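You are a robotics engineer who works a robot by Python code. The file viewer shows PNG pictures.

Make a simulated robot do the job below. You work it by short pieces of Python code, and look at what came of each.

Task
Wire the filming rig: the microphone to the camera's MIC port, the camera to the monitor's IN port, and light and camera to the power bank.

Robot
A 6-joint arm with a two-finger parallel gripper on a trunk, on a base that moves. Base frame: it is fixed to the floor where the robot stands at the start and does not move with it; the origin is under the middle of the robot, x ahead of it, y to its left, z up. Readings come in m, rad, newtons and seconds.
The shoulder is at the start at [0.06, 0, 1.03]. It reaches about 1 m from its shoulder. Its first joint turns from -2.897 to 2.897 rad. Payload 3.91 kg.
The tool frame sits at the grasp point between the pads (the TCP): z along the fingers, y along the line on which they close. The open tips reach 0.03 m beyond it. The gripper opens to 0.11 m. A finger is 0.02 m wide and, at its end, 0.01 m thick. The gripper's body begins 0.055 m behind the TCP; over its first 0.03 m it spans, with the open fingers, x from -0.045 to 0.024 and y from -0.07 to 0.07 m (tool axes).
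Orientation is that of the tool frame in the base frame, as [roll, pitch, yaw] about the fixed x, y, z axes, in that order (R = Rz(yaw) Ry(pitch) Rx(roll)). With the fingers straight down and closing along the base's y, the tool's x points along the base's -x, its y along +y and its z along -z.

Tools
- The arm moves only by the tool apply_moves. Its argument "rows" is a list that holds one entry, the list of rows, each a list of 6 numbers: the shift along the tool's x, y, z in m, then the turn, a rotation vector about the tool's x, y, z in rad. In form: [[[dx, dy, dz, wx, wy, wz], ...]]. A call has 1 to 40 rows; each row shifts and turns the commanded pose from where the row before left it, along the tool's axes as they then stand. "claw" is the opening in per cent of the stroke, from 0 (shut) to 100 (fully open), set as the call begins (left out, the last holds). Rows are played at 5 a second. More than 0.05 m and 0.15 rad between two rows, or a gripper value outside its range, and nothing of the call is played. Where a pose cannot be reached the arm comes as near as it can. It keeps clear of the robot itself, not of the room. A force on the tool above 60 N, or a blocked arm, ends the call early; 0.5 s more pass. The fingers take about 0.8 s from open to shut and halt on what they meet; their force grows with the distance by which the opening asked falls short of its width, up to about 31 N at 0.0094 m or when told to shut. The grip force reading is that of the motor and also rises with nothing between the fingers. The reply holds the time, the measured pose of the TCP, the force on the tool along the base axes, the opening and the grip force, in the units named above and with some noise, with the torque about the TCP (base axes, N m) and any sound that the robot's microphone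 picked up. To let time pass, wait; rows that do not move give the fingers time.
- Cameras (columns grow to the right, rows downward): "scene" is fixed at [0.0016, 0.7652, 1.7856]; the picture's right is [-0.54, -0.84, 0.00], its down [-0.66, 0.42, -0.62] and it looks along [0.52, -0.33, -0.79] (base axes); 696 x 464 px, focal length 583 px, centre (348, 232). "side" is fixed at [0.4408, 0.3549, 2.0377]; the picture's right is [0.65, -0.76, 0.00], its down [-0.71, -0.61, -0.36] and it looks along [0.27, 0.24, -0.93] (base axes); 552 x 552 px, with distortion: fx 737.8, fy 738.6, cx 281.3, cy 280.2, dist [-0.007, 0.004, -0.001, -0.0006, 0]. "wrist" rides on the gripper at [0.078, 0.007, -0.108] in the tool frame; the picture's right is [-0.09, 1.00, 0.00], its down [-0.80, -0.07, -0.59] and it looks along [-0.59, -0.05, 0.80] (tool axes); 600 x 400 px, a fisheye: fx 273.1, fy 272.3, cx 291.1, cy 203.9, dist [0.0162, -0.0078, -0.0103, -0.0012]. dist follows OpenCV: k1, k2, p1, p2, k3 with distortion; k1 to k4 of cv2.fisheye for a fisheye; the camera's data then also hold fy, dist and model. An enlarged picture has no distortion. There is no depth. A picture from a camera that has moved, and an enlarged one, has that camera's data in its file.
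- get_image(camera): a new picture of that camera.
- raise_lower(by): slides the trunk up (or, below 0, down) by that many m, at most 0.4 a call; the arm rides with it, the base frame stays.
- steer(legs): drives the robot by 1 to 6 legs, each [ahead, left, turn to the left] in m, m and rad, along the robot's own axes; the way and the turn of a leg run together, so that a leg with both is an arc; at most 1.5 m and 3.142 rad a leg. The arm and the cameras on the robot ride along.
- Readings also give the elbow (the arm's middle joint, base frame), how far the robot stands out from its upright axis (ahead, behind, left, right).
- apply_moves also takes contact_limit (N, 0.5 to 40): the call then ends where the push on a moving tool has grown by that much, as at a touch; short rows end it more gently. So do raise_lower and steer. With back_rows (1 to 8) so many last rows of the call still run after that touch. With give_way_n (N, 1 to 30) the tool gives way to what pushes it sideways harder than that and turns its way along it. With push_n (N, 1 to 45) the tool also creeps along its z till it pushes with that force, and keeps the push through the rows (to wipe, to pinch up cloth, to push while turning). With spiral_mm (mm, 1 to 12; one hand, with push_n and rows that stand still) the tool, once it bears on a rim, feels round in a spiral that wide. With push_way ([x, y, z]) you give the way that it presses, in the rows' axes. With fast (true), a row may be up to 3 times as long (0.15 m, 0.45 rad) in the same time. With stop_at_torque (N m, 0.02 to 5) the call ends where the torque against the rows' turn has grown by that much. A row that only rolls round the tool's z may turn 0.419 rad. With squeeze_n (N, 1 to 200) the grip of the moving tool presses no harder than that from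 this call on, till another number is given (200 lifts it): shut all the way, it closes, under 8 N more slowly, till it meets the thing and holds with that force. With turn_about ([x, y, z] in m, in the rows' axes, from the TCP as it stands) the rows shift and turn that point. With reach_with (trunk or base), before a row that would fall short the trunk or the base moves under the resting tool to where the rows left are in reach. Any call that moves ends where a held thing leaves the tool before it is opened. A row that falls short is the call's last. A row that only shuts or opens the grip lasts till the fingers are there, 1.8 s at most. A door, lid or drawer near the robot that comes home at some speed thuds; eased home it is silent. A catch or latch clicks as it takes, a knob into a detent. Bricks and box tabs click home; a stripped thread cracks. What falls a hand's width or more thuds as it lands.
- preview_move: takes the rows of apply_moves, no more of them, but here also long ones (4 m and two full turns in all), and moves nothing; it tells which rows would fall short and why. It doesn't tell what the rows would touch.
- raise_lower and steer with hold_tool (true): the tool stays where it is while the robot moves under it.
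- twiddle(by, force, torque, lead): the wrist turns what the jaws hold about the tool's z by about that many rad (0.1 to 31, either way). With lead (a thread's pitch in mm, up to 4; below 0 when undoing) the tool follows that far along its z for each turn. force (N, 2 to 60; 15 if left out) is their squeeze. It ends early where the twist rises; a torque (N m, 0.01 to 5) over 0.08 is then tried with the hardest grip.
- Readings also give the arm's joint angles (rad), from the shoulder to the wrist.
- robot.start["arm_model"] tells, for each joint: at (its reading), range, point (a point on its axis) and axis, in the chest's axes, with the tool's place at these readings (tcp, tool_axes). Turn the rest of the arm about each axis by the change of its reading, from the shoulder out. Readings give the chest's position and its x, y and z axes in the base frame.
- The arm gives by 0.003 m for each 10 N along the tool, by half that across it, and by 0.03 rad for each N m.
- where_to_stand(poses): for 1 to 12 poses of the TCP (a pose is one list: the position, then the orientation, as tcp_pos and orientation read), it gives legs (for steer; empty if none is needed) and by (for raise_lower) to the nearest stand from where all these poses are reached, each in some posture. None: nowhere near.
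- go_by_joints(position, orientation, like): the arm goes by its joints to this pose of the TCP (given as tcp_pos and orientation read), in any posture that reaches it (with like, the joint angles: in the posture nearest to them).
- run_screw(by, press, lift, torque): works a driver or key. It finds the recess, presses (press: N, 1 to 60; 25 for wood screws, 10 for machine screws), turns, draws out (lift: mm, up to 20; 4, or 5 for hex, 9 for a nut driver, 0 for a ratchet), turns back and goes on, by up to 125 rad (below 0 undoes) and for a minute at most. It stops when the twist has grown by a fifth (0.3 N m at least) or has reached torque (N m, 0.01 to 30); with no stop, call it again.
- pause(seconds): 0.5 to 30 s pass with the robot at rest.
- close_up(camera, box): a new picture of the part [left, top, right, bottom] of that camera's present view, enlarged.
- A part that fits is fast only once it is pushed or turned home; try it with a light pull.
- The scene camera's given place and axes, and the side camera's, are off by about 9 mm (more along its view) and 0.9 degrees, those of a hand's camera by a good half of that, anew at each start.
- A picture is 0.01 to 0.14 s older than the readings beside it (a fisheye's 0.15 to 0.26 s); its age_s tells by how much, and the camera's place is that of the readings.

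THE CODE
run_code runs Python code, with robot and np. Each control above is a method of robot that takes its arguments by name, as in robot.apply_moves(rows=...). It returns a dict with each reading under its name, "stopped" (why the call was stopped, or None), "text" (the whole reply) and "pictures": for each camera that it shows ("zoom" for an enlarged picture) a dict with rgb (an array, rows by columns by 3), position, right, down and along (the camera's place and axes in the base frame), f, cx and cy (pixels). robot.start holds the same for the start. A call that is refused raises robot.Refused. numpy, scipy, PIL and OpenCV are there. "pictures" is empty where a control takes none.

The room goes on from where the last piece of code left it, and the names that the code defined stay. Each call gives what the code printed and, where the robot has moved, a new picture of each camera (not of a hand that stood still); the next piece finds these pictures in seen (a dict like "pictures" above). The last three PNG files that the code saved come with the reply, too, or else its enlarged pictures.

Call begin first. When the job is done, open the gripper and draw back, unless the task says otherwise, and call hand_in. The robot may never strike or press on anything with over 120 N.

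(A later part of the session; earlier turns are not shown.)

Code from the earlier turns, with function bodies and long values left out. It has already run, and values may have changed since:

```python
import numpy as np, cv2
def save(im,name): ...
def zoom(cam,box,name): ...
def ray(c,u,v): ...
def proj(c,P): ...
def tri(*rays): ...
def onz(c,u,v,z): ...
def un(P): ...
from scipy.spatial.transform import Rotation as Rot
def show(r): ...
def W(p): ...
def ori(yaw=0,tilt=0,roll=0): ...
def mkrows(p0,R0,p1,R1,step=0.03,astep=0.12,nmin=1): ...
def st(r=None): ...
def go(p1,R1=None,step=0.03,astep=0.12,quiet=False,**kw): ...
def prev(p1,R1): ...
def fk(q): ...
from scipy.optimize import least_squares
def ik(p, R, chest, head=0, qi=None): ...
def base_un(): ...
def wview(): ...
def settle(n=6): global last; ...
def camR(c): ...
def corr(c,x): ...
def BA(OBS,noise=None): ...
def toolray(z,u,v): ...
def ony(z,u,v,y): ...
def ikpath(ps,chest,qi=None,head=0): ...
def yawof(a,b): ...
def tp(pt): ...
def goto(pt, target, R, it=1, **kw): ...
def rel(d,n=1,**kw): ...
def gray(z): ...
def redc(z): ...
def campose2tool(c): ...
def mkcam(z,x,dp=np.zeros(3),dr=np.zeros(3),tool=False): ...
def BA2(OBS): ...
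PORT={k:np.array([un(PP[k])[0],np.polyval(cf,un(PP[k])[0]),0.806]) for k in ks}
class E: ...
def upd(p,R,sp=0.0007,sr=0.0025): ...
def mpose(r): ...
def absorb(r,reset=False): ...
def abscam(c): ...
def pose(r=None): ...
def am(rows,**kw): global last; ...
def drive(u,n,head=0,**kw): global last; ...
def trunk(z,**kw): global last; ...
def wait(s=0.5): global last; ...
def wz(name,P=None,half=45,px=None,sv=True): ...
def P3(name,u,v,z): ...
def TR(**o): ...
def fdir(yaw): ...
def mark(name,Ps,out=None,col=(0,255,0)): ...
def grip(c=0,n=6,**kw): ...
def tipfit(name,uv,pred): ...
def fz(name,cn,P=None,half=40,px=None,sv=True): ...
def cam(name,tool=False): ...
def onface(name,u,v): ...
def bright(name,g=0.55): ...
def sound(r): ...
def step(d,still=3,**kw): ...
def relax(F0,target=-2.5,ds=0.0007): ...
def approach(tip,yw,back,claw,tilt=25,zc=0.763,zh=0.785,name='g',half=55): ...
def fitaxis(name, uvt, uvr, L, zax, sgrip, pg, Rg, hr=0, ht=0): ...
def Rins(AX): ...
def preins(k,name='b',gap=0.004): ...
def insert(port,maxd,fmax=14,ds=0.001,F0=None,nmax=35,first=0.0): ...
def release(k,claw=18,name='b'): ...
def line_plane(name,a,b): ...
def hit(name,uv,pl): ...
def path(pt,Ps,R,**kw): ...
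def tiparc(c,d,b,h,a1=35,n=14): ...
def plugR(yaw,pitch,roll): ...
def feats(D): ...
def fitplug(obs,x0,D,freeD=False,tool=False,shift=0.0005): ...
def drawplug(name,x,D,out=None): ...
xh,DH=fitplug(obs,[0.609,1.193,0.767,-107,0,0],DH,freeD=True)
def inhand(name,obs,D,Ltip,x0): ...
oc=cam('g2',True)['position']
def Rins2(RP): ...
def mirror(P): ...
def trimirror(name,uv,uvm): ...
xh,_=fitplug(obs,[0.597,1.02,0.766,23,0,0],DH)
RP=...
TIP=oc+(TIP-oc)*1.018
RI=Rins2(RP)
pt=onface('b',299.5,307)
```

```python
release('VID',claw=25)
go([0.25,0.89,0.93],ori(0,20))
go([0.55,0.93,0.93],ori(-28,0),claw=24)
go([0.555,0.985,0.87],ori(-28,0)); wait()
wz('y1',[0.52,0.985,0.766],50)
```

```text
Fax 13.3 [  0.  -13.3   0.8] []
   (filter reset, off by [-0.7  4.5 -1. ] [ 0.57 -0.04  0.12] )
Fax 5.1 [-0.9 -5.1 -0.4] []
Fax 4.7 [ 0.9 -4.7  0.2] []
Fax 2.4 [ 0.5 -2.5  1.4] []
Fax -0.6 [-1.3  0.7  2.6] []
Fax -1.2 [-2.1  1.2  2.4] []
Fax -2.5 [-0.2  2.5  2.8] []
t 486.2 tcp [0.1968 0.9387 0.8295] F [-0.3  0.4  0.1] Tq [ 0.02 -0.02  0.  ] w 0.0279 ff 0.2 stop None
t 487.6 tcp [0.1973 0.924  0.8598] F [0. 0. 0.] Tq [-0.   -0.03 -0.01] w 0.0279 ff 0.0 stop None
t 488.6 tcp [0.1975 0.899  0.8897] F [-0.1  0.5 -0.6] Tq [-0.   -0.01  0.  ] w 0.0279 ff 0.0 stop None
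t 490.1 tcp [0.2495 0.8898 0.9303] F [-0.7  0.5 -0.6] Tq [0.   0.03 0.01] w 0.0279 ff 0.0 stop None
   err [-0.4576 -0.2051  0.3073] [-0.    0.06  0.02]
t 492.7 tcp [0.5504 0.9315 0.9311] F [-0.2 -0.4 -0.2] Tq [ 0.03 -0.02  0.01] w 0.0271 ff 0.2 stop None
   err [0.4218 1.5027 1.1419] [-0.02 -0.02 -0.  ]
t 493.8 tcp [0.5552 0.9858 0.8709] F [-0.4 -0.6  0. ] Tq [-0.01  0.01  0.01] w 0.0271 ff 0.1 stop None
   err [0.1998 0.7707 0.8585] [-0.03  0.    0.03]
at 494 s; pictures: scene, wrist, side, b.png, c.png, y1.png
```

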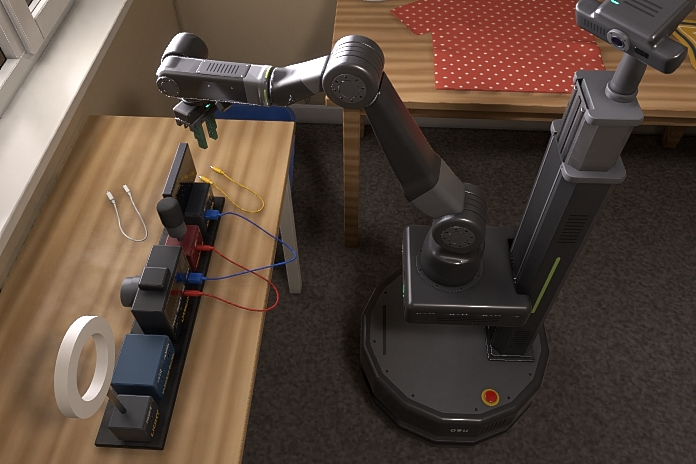

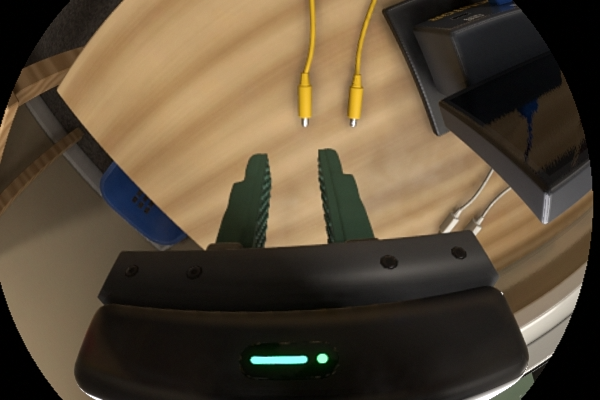

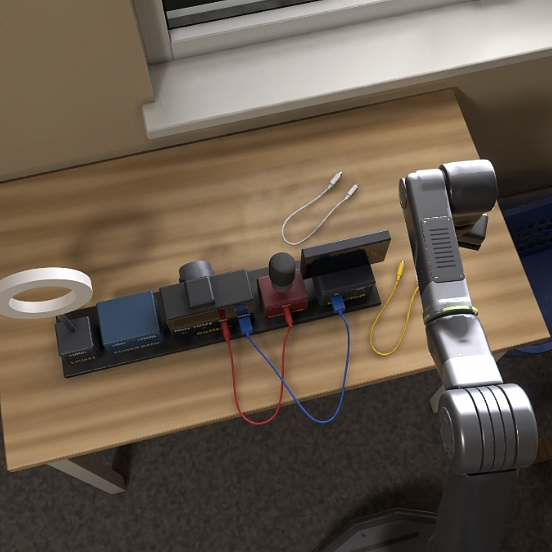

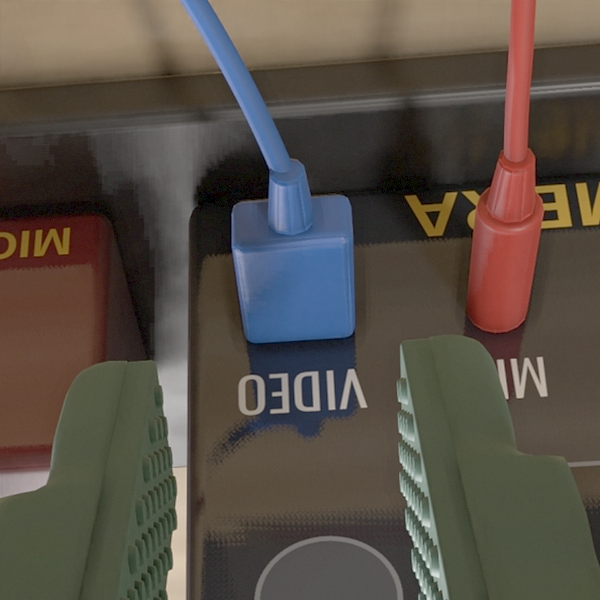

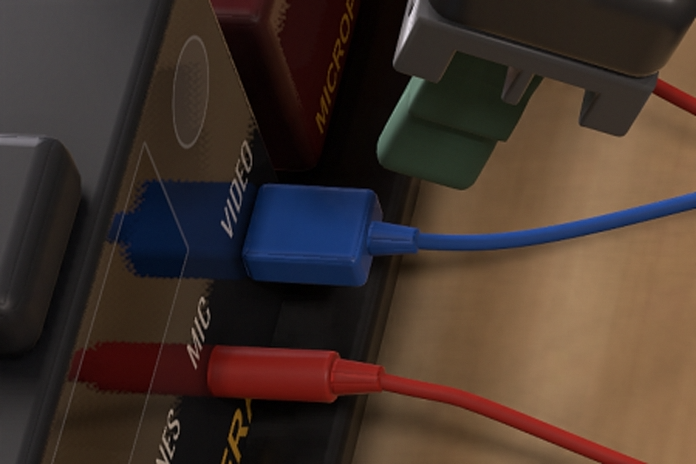

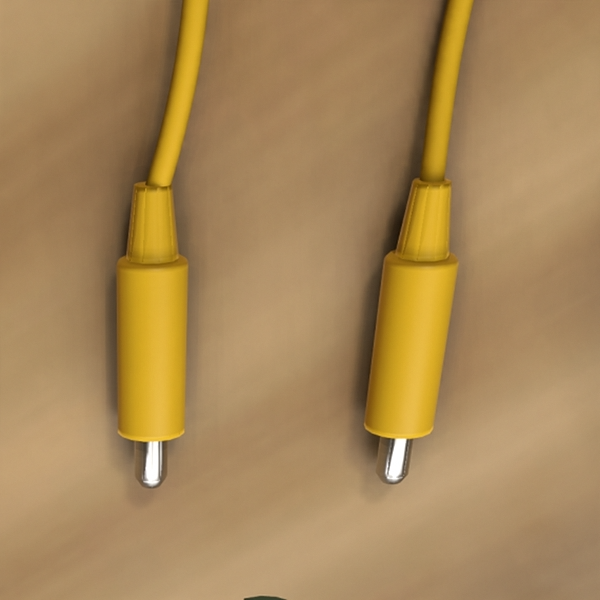

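```python
za=0.7664
Q=[P3('y1',*p,za) for p in [(151,485),(152,430),(153,262),(153,186)]]; print(np.array(Q),[np.linalg.norm(Q[i]-Q[i+1]).round(4) for i in range(3)],np.linalg.norm(P3('y1',118,350,za)-P3('y1',186,350,za)))
tip=Q[0]; yw=yawof(Q[0],Q[3]); print(yw); LY=np.linalg.norm(Q[0]-Q[3])
print(P3('y1',393,482,za),P3('y1',432,182,za))
print('screen',TR(scene=(194,176),side=(384,263)),TR(scene=(188,144),side=(391,239)))
```

```text
[[0.5491 0.9951 0.7664]
 [0.5442 0.9873 0.7664]
 [0.531  0.9656 0.7664]
 [0.5256 0.9568 0.7664]] [np.float64(0.0092), np.float64(0.0254), np.float64(0.0103)] 0.010699262408192559
-31.441830534844915
[0.5149 1.0166 0.7664] [0.491  0.9785 0.7664]
screen (array([0.4652, 1.0039, 0.8208]), [0.0039, 0.0039]) (array([0.4639, 0.9995, 0.9227]), [0.0006, 0.0006])
at 494 s; pictures: none, as the robot has not moved
```

```python
c=cam('wf',True)
for uv in [(121,251),(98,298),(472,231),(499,277),(76,372),(527,338),(103,306),(495,287)]:
    o,d=ray(c,*uv); print(uv,[(o+d*(x-o[0])/d[0]).round(4) for x in (0.024,0.028)])
```

```text
(121, 251) [array([ 0.024 , -0.0527, -0.0592]), array([ 0.028 , -0.0482, -0.0631])]
(98, 298) [array([ 0.024 , -0.0522, -0.0775]), array([ 0.028 , -0.0477, -0.08  ])]
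(472, 231) [array([ 0.024 ,  0.0528, -0.0599]), array([ 0.028 ,  0.049 , -0.0638])]
(499, 277) [array([ 0.024 ,  0.0526, -0.0774]), array([ 0.028 ,  0.0488, -0.0799])]
(76, 372) [array([ 0.024 , -0.0495, -0.1001]), array([ 0.028 , -0.0452, -0.1009])]
(527, 338) [array([ 0.024 ,  0.0521, -0.0959]), array([ 0.028 ,  0.0484, -0.0969])]
(103, 306) [array([ 0.024 , -0.0489, -0.0798]), array([ 0.028 , -0.0447, -0.0821])]
(495, 287) [array([ 0.024 ,  0.0497, -0.08  ]), array([ 0.028 ,  0.0461, -0.0823])]
at 494 s; pictures: none, as the robot has not moved
```

```python
approach(tip,yw,0.0317,22,zc=0.7633,zh=0.785)
grip(0); wait(); pg,Rg=pose()
rel([0.005,-0.005,0.03],6); wait(); wz('g2',px=(293,165),half=40); bright('g2',0.8)
```

```text
t 496.0 tcp [0.5311 0.9653 0.8126] F [0.8 0.7 0.1] Tq [ 0.01  0.01 -0.01] w 0.0237 ff 0.1 stop None
   pt err mm [ 0.26 -0.02 -0.64] rot [ 0.01 -0.01  0.01]
t 497.1 tcp [0.5304 0.9653 0.7966] F [ 0.1 -0.2 -0.3] Tq [-0.02 -0.    0.01] w 0.0237 ff 0.1 stop None
   pt err mm [-0.45 -0.    0.01] rot [ 0.01 -0.01  0.01]
t 498.1 tcp [0.5308 0.9649 0.7916] F [-0.3  1.   0.7] Tq [-0.01  0.02 -0.01] w 0.0237 ff 0.2 stop None
   pt err mm [-0.03 -0.39 -0.01] rot [ 0.01 -0.01  0.01]
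t 500.4 tcp [0.5309 0.9643 0.7916] F [ 0.8  0.9 -0.3] Tq [ 0.01  0.01 -0.01] w 0.0095 ff 31.0 stop None
t 502.5 tcp [0.5361 0.9597 0.8217] F [ 0.5  0.7 -0.4] Tq [ 0.03 -0.02  0.  ] w 0.0095 ff 31.0 stop None
at 503 s; pictures: scene, wrist, side, g.png, g2.png
```

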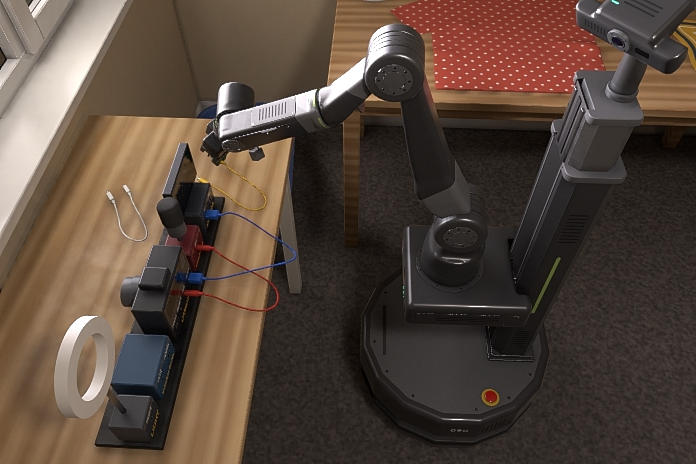

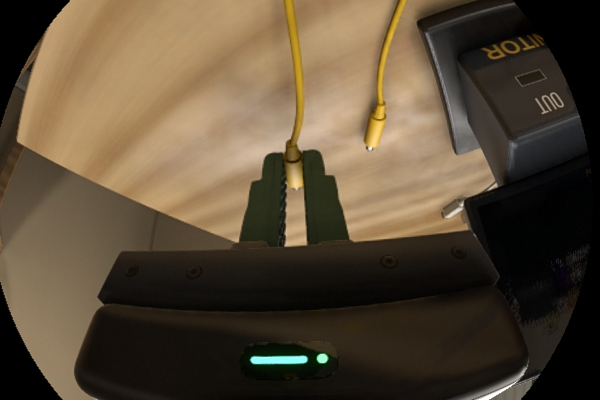

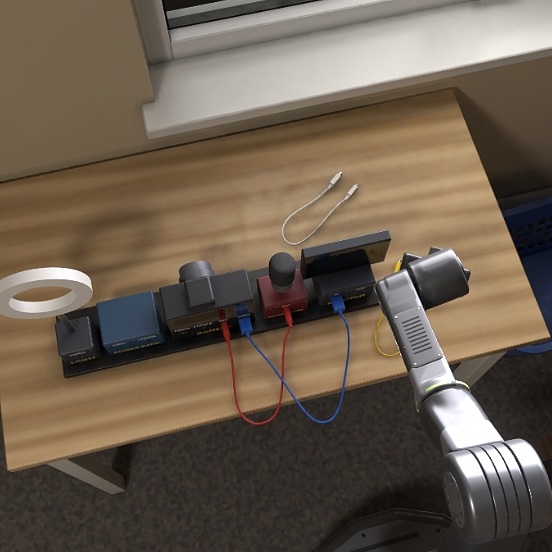

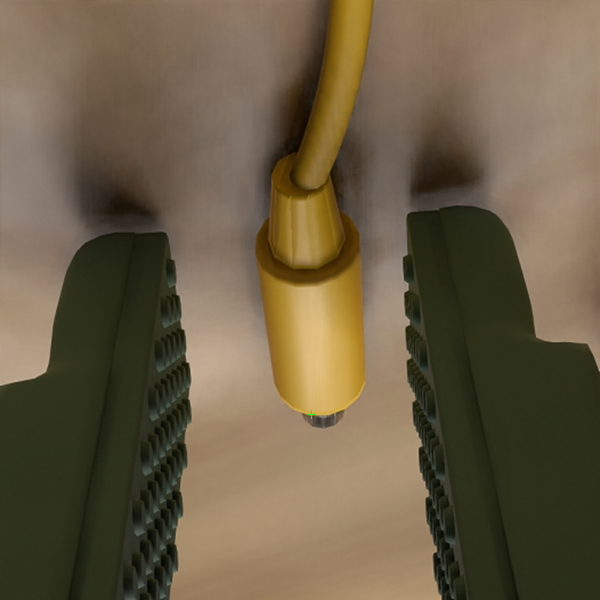

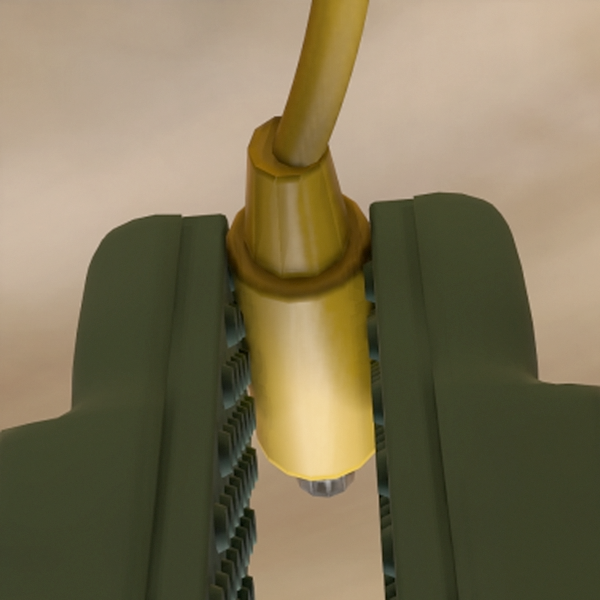

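```python
TIP,AX=fitaxis('g2',(326,484),(288,147),LY,0.7663,0.026,pg,Rg); print(tip); RI=Rins(AX)
goto(TIP,[0.56,0.96,0.90],ori(-15,25),step=0.01)
goto(TIP,[0.55,0.96,1.02],RI,step=0.01)
trunk(0.99)
wait(1); print(tp(TIP))
```

```text
tip [-0.0231 -0.      0.0386] rear [ 0.0177 -0.      0.0197] axis [-0.9073 -0.001   0.4205] pitch at grasp 0.2 world tip [0.5504 0.9961 0.7664]
[0.5491 0.9951 0.7664]
t 506.0 tcp [0.5501 0.9238 0.9254] F [ 0.3 -0.2 -0.2] Tq [0.   0.03 0.01] w 0.0095 ff 31.0 stop None
   pt err mm [-0.21 -0.22  0.22] rot [-0.01  0.01  0.  ]
t 509.1 tcp [0.5496 0.9231 1.0448] F [-0.3  0.5 -0.4] Tq [-0.02  0.01 -0.02] w 0.0095 ff 31.2 stop None
   pt err mm [ 0.14  0.29 -0.47] rot [-0.   -0.    0.01]
chest 0.9883
t 512.5 tcp [0.5502 0.9232 1.2564] F [-0.2  0.2 -0.8] Tq [0.   0.01 0.03] w 0.0095 ff 31.1 stop None
[0.5507 0.9603 1.2311]
at 514 s; pictures: scene, wrist, side
```

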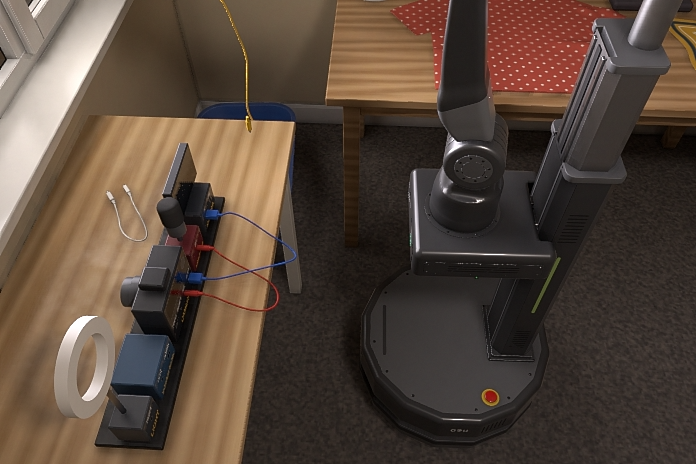

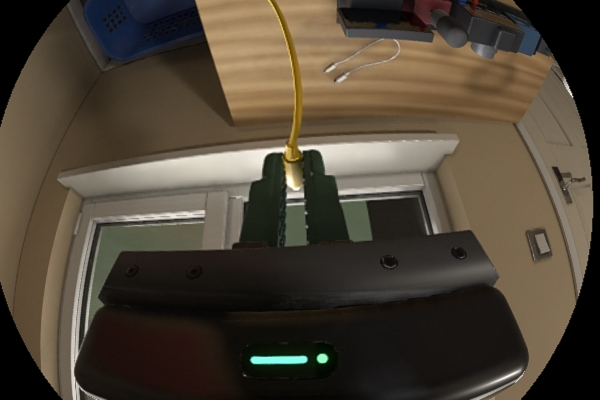

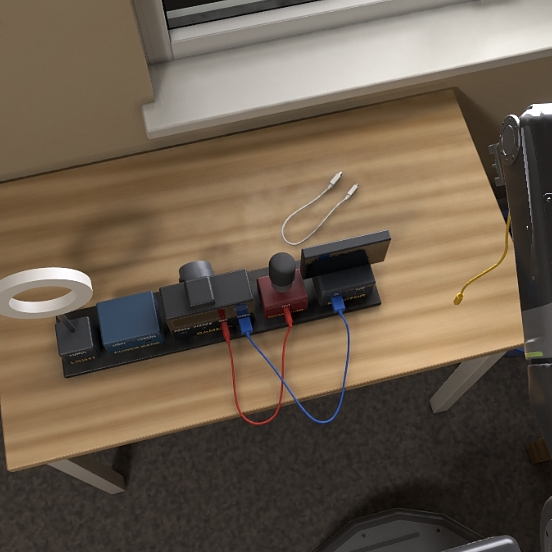

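```python
P,e=TR(scene=(250,132),side=(456,304)); print(P,e,P-tp(TIP))
drive(0.20,0.33,hold_tool=True)
def smooth(pt,target,R,n,**kw):
    p0,R0=pose(); p1=W(np.array(target)-un(R@np.array(pt))); rv=Rot.from_matrix(R0.T@R).as_rotvec()
    s=(1-np.cos(np.linspace(0,np.pi,n+1)))/2; rows=[];Rk=R0.copy()
    for ds in np.diff(s):
        rows.append(list(map(float,Rk.T@(p1-p0)*ds))+list(map(float,rv*ds))); Rk=Rk@Rot.from_rotvec(rv*ds).as_matrix()
    r=am(rows,**kw); st(); print('   pt err mm',((tp(pt)-target)*1000).round(2)); return r
smooth(TIP,[0.0,0.965,1.231],RI,40); wait(1)
```

```text
[0.5411 0.8774 0.8903] [0.0033, 0.0033] [-0.0096 -0.083  -0.3408]
base (array([0.1996, 0.3277]), np.float64(-0.0024993893988253246)) None
t 522.6 tcp [0.5555 0.9226 1.2559] F [ 0.  -0.2 -0.7] Tq [0. 0. 0.] w 0.0095 ff 31.5 stop None
t 531.8 tcp [-0.0016  0.9271  1.2552] F [-0.2 -0.5 -0.4] Tq [ 0.07 -0.03  0.01] w 0.0095 ff 31.3 stop None
   pt err mm [-0.93 -0.76 -1.03]
at 533 s; pictures: scene, wrist, side
```

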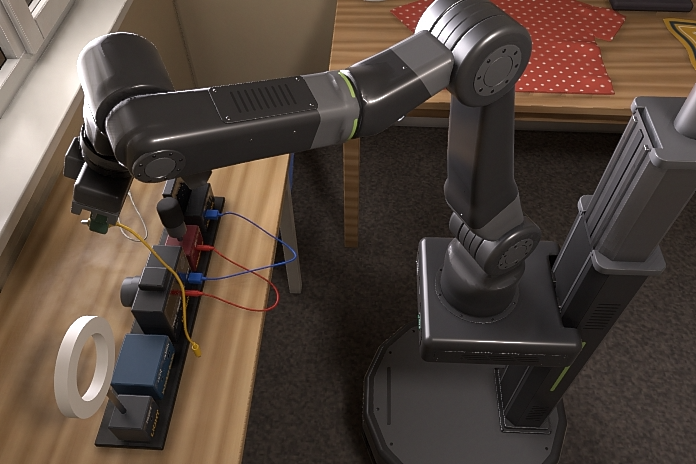

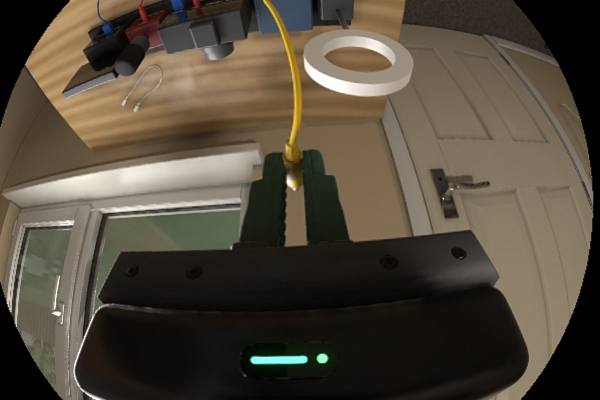

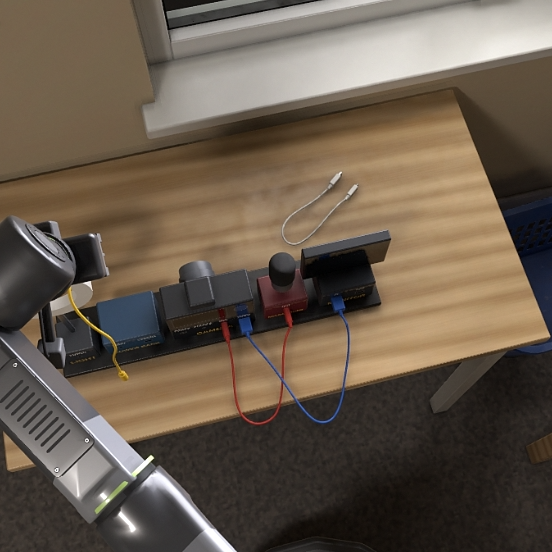

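```python
print('ring top',TR(scene=(90,318),side=(35,275)))
smooth(TIP,[0.02,0.995,1.125],RI,20); wait(1)
P,e=None,None
z1=fz('a','scene',[0.0,0.89,0.79],50,sv=False)['rgb']
goto(TIP,[0.02,0.995,1.098],RI,step=0.003); wait(1)
z2=fz('a','scene',[0.0,0.89,0.79],50,sv=False)['rgb']
goto(TIP,[0.02,0.955,1.05],RI,step=0.004); wait(1)
z3=fz('a','scene',[0.0,0.89,0.79],50,sv=False)['rgb']
save(np.hstack([z[:,130:570] for z in (z1,z2,z3)]),'a.png')
```

```text
ring top (array([-0.0686,  0.9843,  1.1109]), [0.0084, 0.0084])
t 537.1 tcp [0.0187 0.9571 1.1508] F [-0.1 -0.1  0.5] Tq [ 0.01 -0.04  0.  ] w 0.0095 ff 31.1 stop None
   pt err mm [-0.75 -0.69  0.46]
t 540.4 tcp [0.0197 0.9579 1.1233] F [0.6 0.4 0.9] Tq [-0.   -0.01 -0.01] w 0.0095 ff 31.0 stop None
   pt err mm [0.22 0.12 0.04] rot [-0.   -0.02  0.08]
t 545.7 tcp [0.0199 0.9183 1.0757] F [ 0.2  0.4 -0.2] Tq [-0.04 -0.01  0.02] w 0.0095 ff 30.9 stop None
   pt err mm [0.35 0.44 0.37] rot [-0.   -0.01  0.12]
at 548 s; pictures: scene, wrist, side, a.png
```

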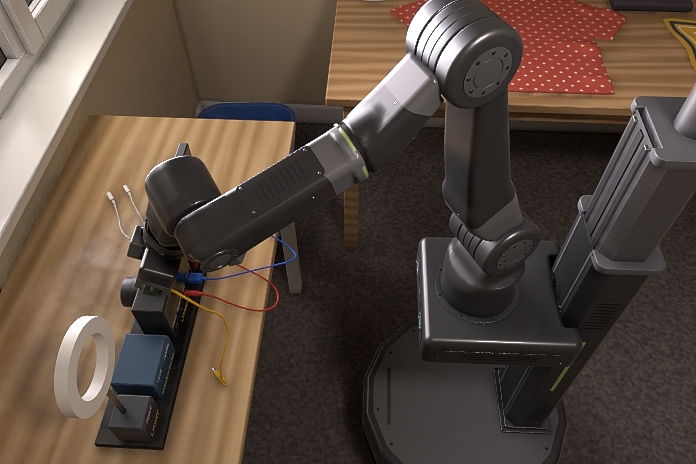

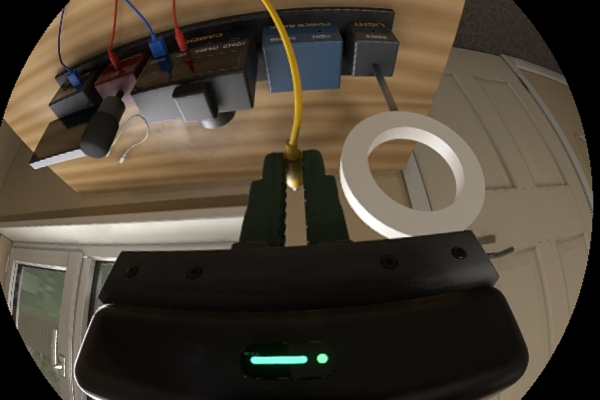

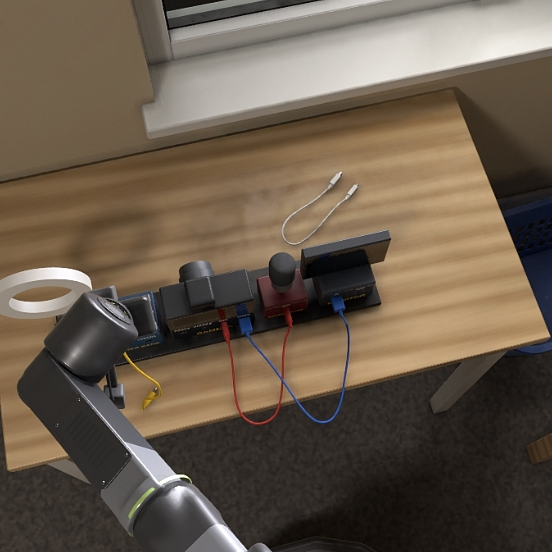

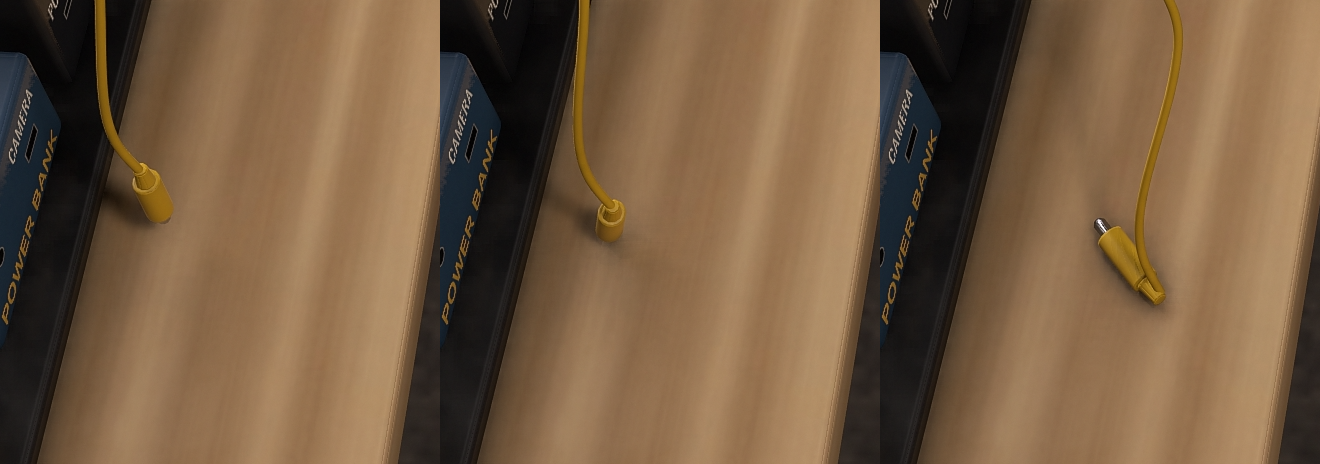

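```python
trunk(0.86,hold_tool=True)
ims=[]
for p in ([0.01,0.95,1.0],[0.0,0.95,0.94],[-0.01,0.95,0.88]):
    goto(TIP,p,RI,step=0.005); wait(0.5)
    ims.append(fz('a','scene',[-0.02,0.87,0.79],70,sv=False)['rgb'][:,130:570])
save(np.hstack(ims),'a.png')
```

```text
chest 0.8606
t 550.1 tcp [0.0202 0.9183 1.0769] F [ 0.4 -0.1  0.2] Tq [-0.03  0.02  0.02] w 0.0095 ff 31.0 stop None
t 552.7 tcp [0.009  0.9135 1.0255] F [ 0.7 -0.3 -0.7] Tq [0.   0.   0.03] w 0.0095 ff 31.2 stop None
   pt err mm [-0.32  0.63  0.2 ] rot [-0.03 -0.07 -0.12]
t 556.4 tcp [-0.0007  0.9129  0.966 ] F [ 0.3 -0.5  0.1] Tq [0.01 0.01 0.  ] w 0.0095 ff 30.9 stop None
   pt err mm [-0.14  0.07  0.78] rot [ 0.1   0.08 -0.08]
t 560.0 tcp [-0.0108  0.913   0.9052] F [-0.   0.2 -0.3] Tq [-0.03 -0.02 -0.04] w 0.0095 ff 31.4 stop None
   pt err mm [-0.42  0.24 -0.08] rot [0.06 0.08 0.11]
at 560 s; pictures: scene, wrist, side, a.png
```

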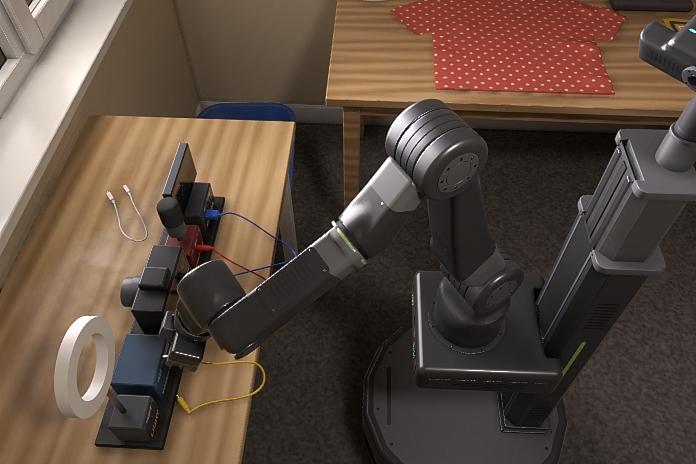

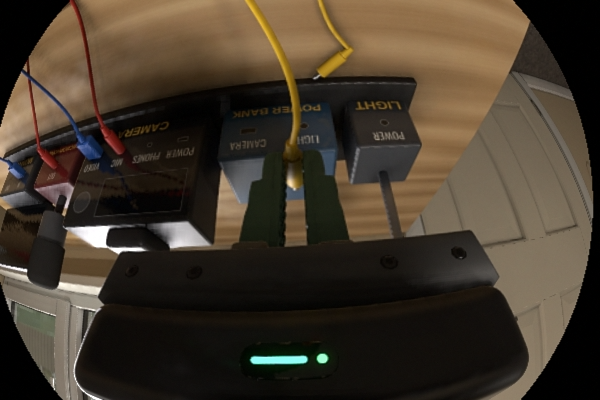

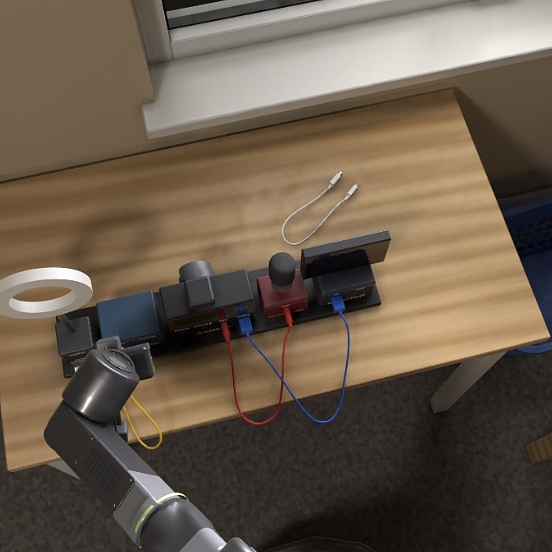

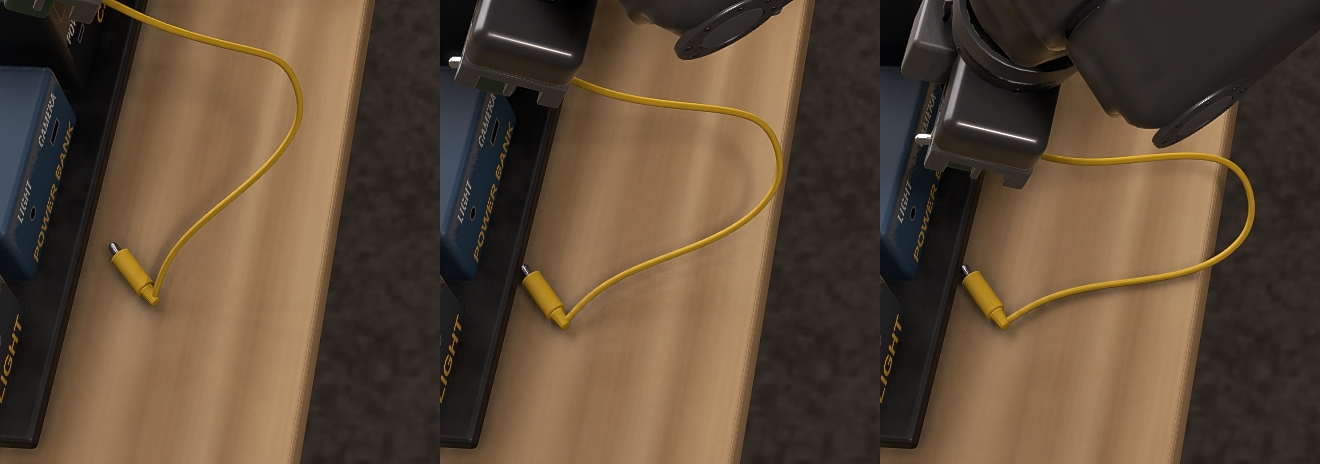

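```python
fz('a','scene',px=(88,368),half=58); fz('b','side',px=(55,295),half=55);
```

```text
at 560 s; pictures: a.png, b.png
```

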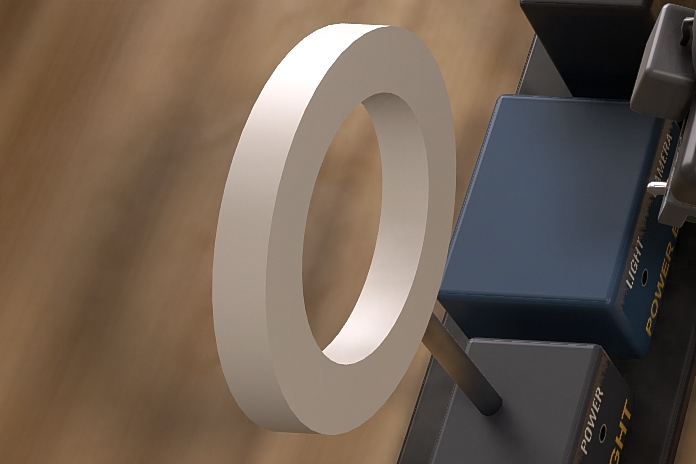

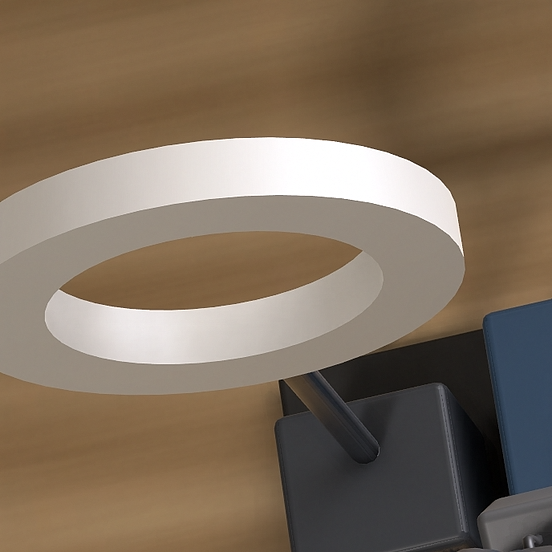

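```python
RO={'a':[(392,26),(456,160),(332,435),(266,280),(290,130),(430,320)],'b':[(465,265),(275,195),(140,394),(0,262),(380,347)]}
def rres(x):
    out=[]
    for k,L in RO.items():
        for uv in L:
            o,d=map(un,ray(cam(k),*uv)); q=o+d*(x[1]-o[1])/d[1]; out.append(np.hypot(q[0]-x[0],q[2]-x[2])-x[3])
    return out
s=least_squares(rres,[-0.09,1.0,0.98,0.07]); print(s.x,np.abs(s.fun).max())
goto(TIP,[0.0,0.945,1.0],RI,step=0.008)
goto(TIP,[0.0,0.95,1.10],RI,step=0.006)
goto(TIP,[0.0,0.985,1.135],RI,step=0.004); wait(2)
fz('a','scene',[-0.02,0.9,0.79],40); fz('b','side',[-0.02,0.9,0.79],40);
```

```text
[-0.0902  1.0017  1.0055  0.0727] 0.002158917321312584
t 564.1 tcp [-0.0007  0.9079  1.0246] F [0.2 0.2 0.1] Tq [-0.   -0.01 -0.01] w 0.0095 ff 31.4 stop None
   pt err mm [-0.17  0.04 -0.65] rot [ 0.04 -0.03  0.  ]
t 567.9 tcp [-0.0008  0.9128  1.1248] F [-0.1  0.2 -0.7] Tq [-0.04 -0.01  0.01] w 0.0095 ff 31.1 stop None
   pt err mm [-0.22  0.01 -0.49] rot [ 0.03 -0.03  0.  ]
t 571.1 tcp [-0.0004  0.9482  1.1599] F [ 0.7 -0.8  0.1] Tq [-0.02 -0.01 -0.01] w 0.0095 ff 31.0 stop None
   pt err mm [ 0.13  0.37 -0.39] rot [ 0.03 -0.03 -0.01]
at 574 s; pictures: scene, wrist, side, a.png, b.png
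```

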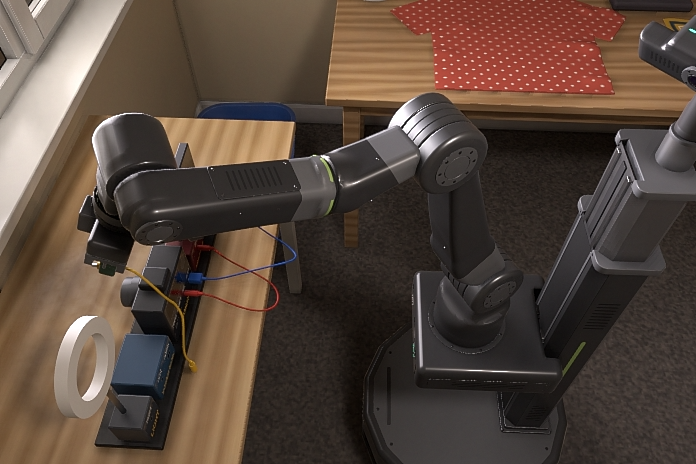

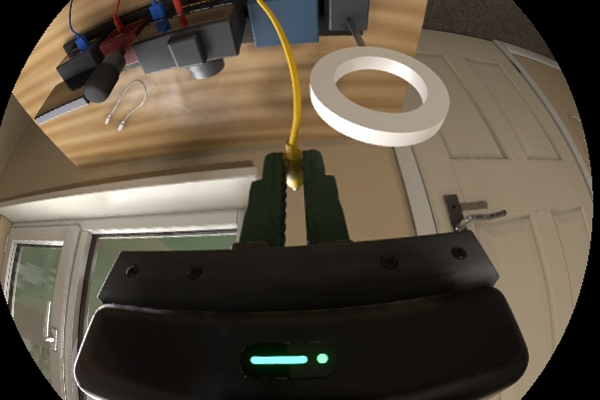

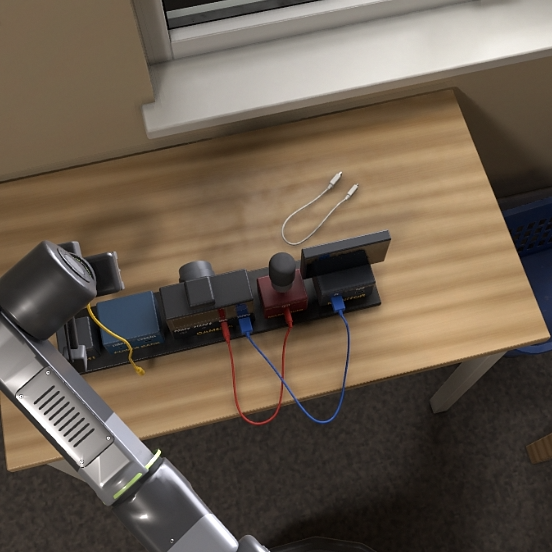

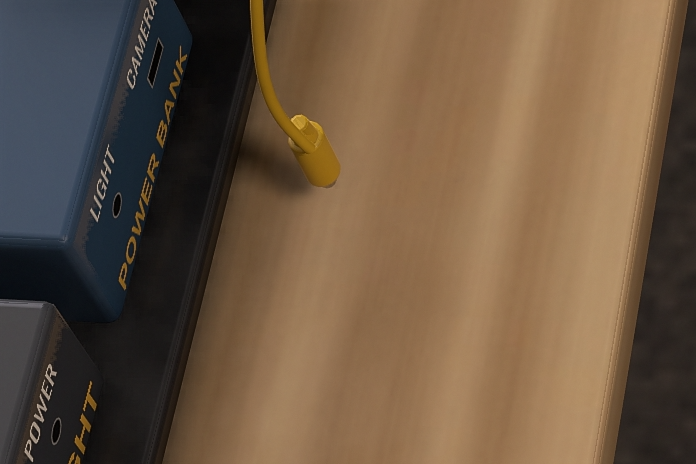

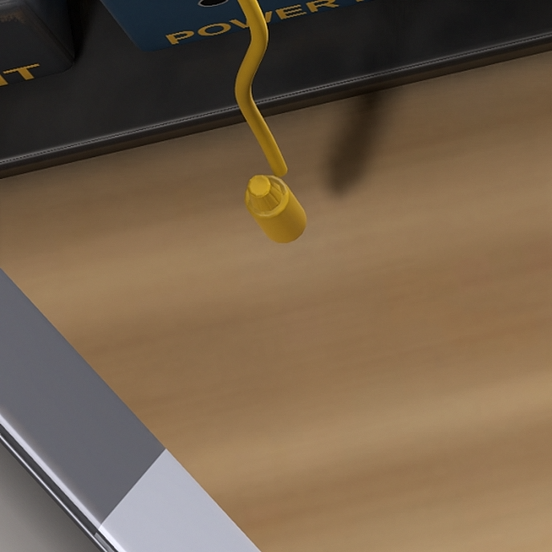

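```python
ims=[]
for p,s_ in (([0.0,0.99,1.104],0.003),([0.035,0.94,1.085],0.003),([0.05,0.92,1.05],0.003)):
    goto(TIP,p,RI,step=s_); wait(1)
    ims.append(fz('a','scene',[-0.01,0.89,0.78],45,sv=False)['rgb'][:,130:570])
save(np.hstack(ims),'a.png'); fz('b','side',[-0.01,0.89,0.78],40);
```

```text
t 579.6 tcp [-0.0004  0.9532  1.1291] F [-0.1  0.2 -0.2] Tq [-0.04 -0.   -0.02] w 0.0095 ff 31.1 stop None
   pt err mm [ 0.17  0.37 -0.19] rot [ 0.03 -0.03 -0.  ]
t 585.4 tcp [0.0345 0.9028 1.1108] F [-0.4 -0.5 -0.1] Tq [ 0.02  0.03 -0.02] w 0.0095 ff 30.8 stop None
   pt err mm [0.   0.04 0.55] rot [ 0.03 -0.02  0.  ]
t 590.7 tcp [0.0491 0.883  1.0749] F [-0.1 -0.3  0.4] Tq [ 0.01 -0.   -0.03] w 0.0095 ff 31.3 stop None
   pt err mm [-0.35  0.19 -0.38] rot [ 0.03 -0.02  0.  ]
at 592 s; pictures: scene, wrist, side, a.png, b.png
```

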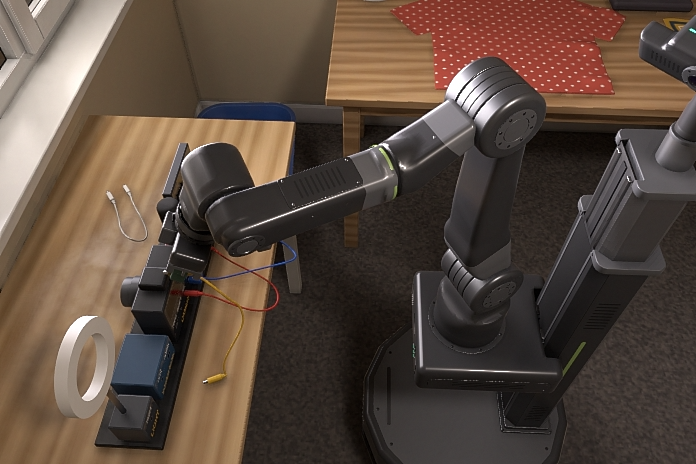

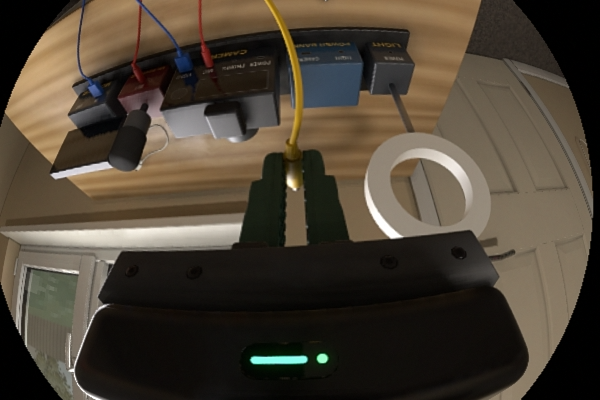

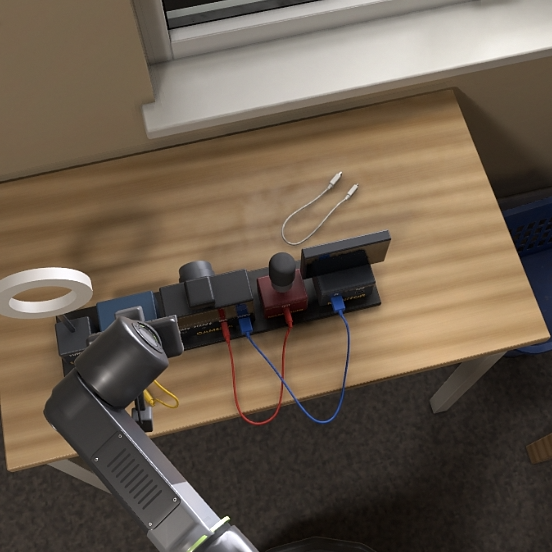

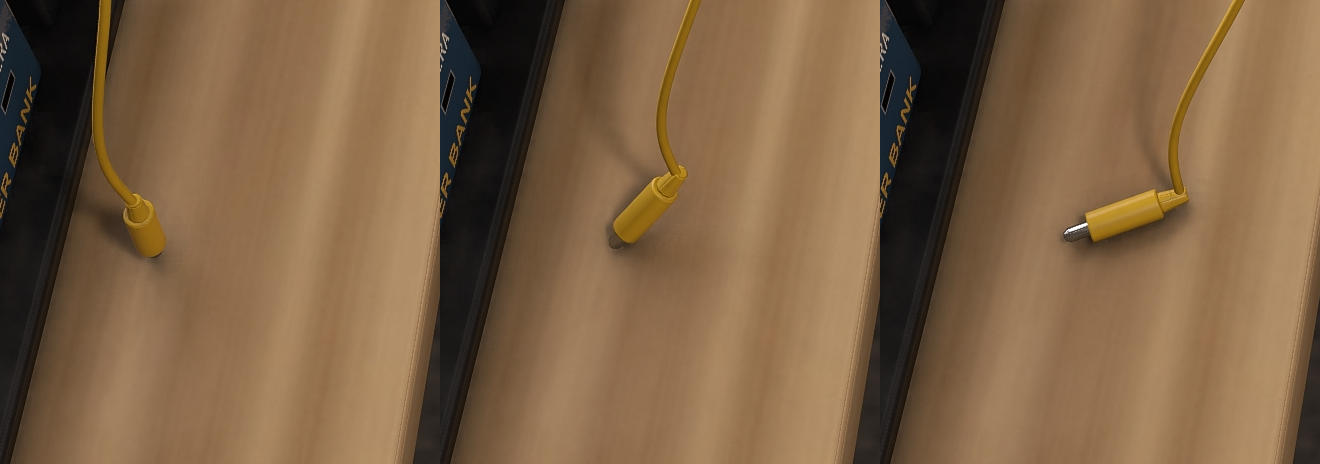

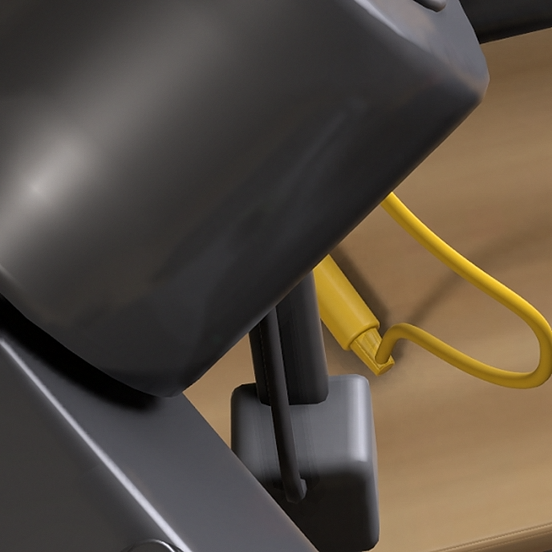

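```python
ims=[]
for p,s_ in (([0.035,0.935,1.088],0.003),([0.013,0.935,1.085],0.003),([0.015,0.925,1.045],0.003)):
    goto(TIP,p,RI,step=s_); wait(1)
    ims.append(fz('a','scene',[-0.01,0.89,0.78],45,sv=False)['rgb'][:,130:570])
save(np.hstack(ims),'a.png')
```

```text
t 595.0 tcp [0.0344 0.898  1.1134] F [ 0.   0.5 -1. ] Tq [ 0.04 -0.01 -0.01] w 0.0095 ff 30.7 stop None
   pt err mm [-0.06  0.22  0.17] rot [ 0.03 -0.02  0.  ]
t 598.7 tcp [0.0124 0.8984 1.11  ] F [ 0.7  0.1 -0.2] Tq [-0.   -0.01  0.05] w 0.0095 ff 31.0 stop None
   pt err mm [-0.01  0.55 -0.26] rot [ 0.03 -0.02 -0.  ]
t 603.2 tcp [0.0144 0.8881 1.0702] F [-0.5 -0.3 -0.8] Tq [-0.01 -0.01  0.02] w 0.0095 ff 31.4 stop None
   pt err mm [-0.01  0.32 -0.08] rot [ 0.03 -0.02 -0.  ]
at 604 s; pictures: scene, wrist, side, a.png
```

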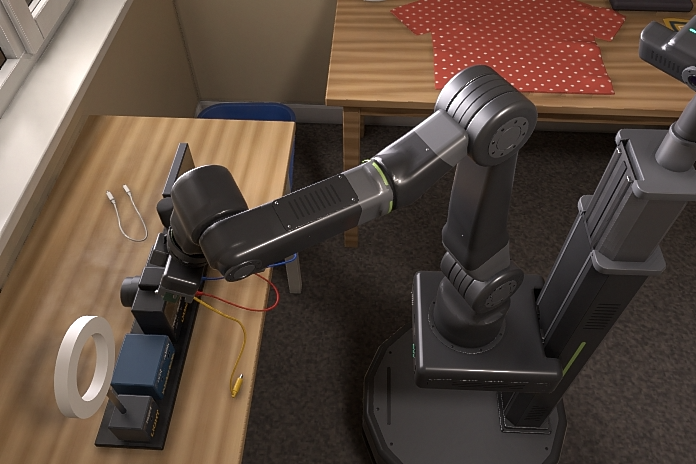

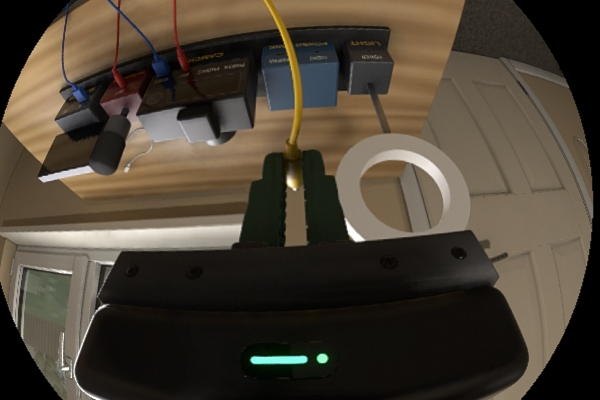

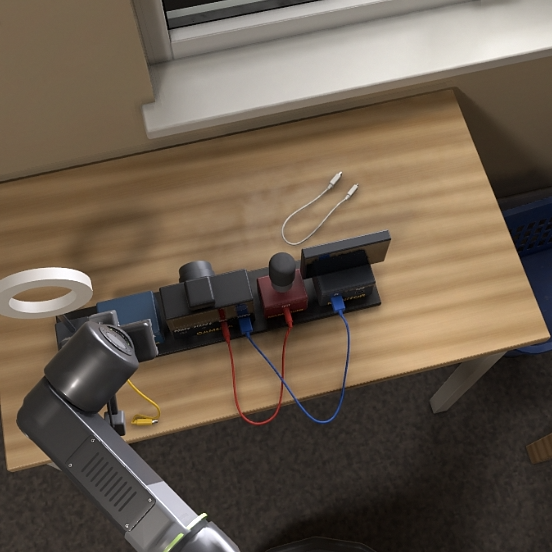

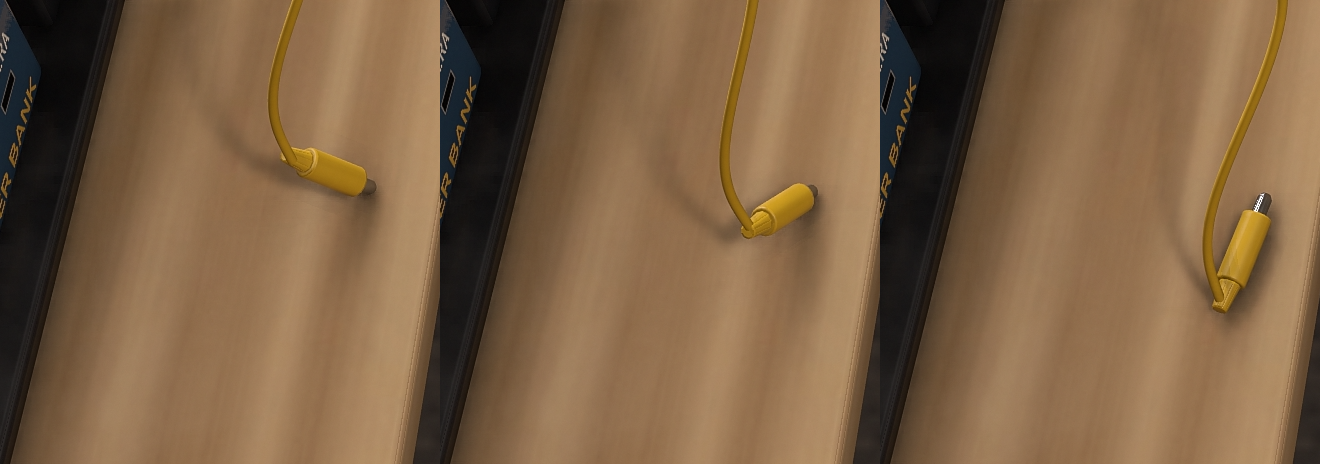

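```python
goto(TIP,[0.01,0.94,1.10],RI,step=0.004)
smooth(TIP,[0.0,0.985,1.125],RI,14); wait(3)
ims=[]
for p,s_ in (([0.0,0.995,1.104],0.003),([0.02,0.945,1.085],0.003),([0.028,0.925,1.05],0.003)):
    goto(TIP,p,RI,step=s_); wait(1)
    ims.append(fz('a','scene',[-0.01,0.89,0.78],45,sv=False)['rgb'][:,130:570])
save(np.hstack(ims),'a.png')
```

```text
t 607.6 tcp [0.0096 0.9028 1.1249] F [-0.5  0.5  0.2] Tq [-0.03 -0.01  0.  ] w 0.0095 ff 31.1 stop None
   pt err mm [ 0.11  0.02 -0.37] rot [ 0.03 -0.02  0.  ]
t 611.5 tcp [-0.0005  0.9477  1.1504] F [-0.1 -0.4 -0.9] Tq [-0.04  0.02  0.  ] w 0.0095 ff 31.2 stop None
   pt err mm [ 0.09 -0.1   0.1 ]
t 617.0 tcp [-0.      0.9578  1.1293] F [ 0.   0.  -0.4] Tq [-0.02 -0.    0.  ] w 0.0095 ff 30.6 stop None
   pt err mm [ 0.52 -0.02  0.07] rot [ 0.01 -0.02  0.  ]
t 622.2 tcp [0.0198 0.9076 1.1103] F [ 0.3 -0.  -0.4] Tq [ 0.01  0.02 -0.02] w 0.0095 ff 30.4 stop None
   pt err mm [ 0.37 -0.16  0.07] rot [ 0.04 -0.01  0.01]
t 626.5 tcp [0.0276 0.8878 1.0753] F [-0.8 -0.3 -0.3] Tq [ 0.01 -0.01  0.03] w 0.0095 ff 30.9 stop None
   pt err mm [ 0.17 -0.06  0.09] rot [ 0.04 -0.01  0.01]
at 628 s; pictures: scene, wrist, side, a.png
```

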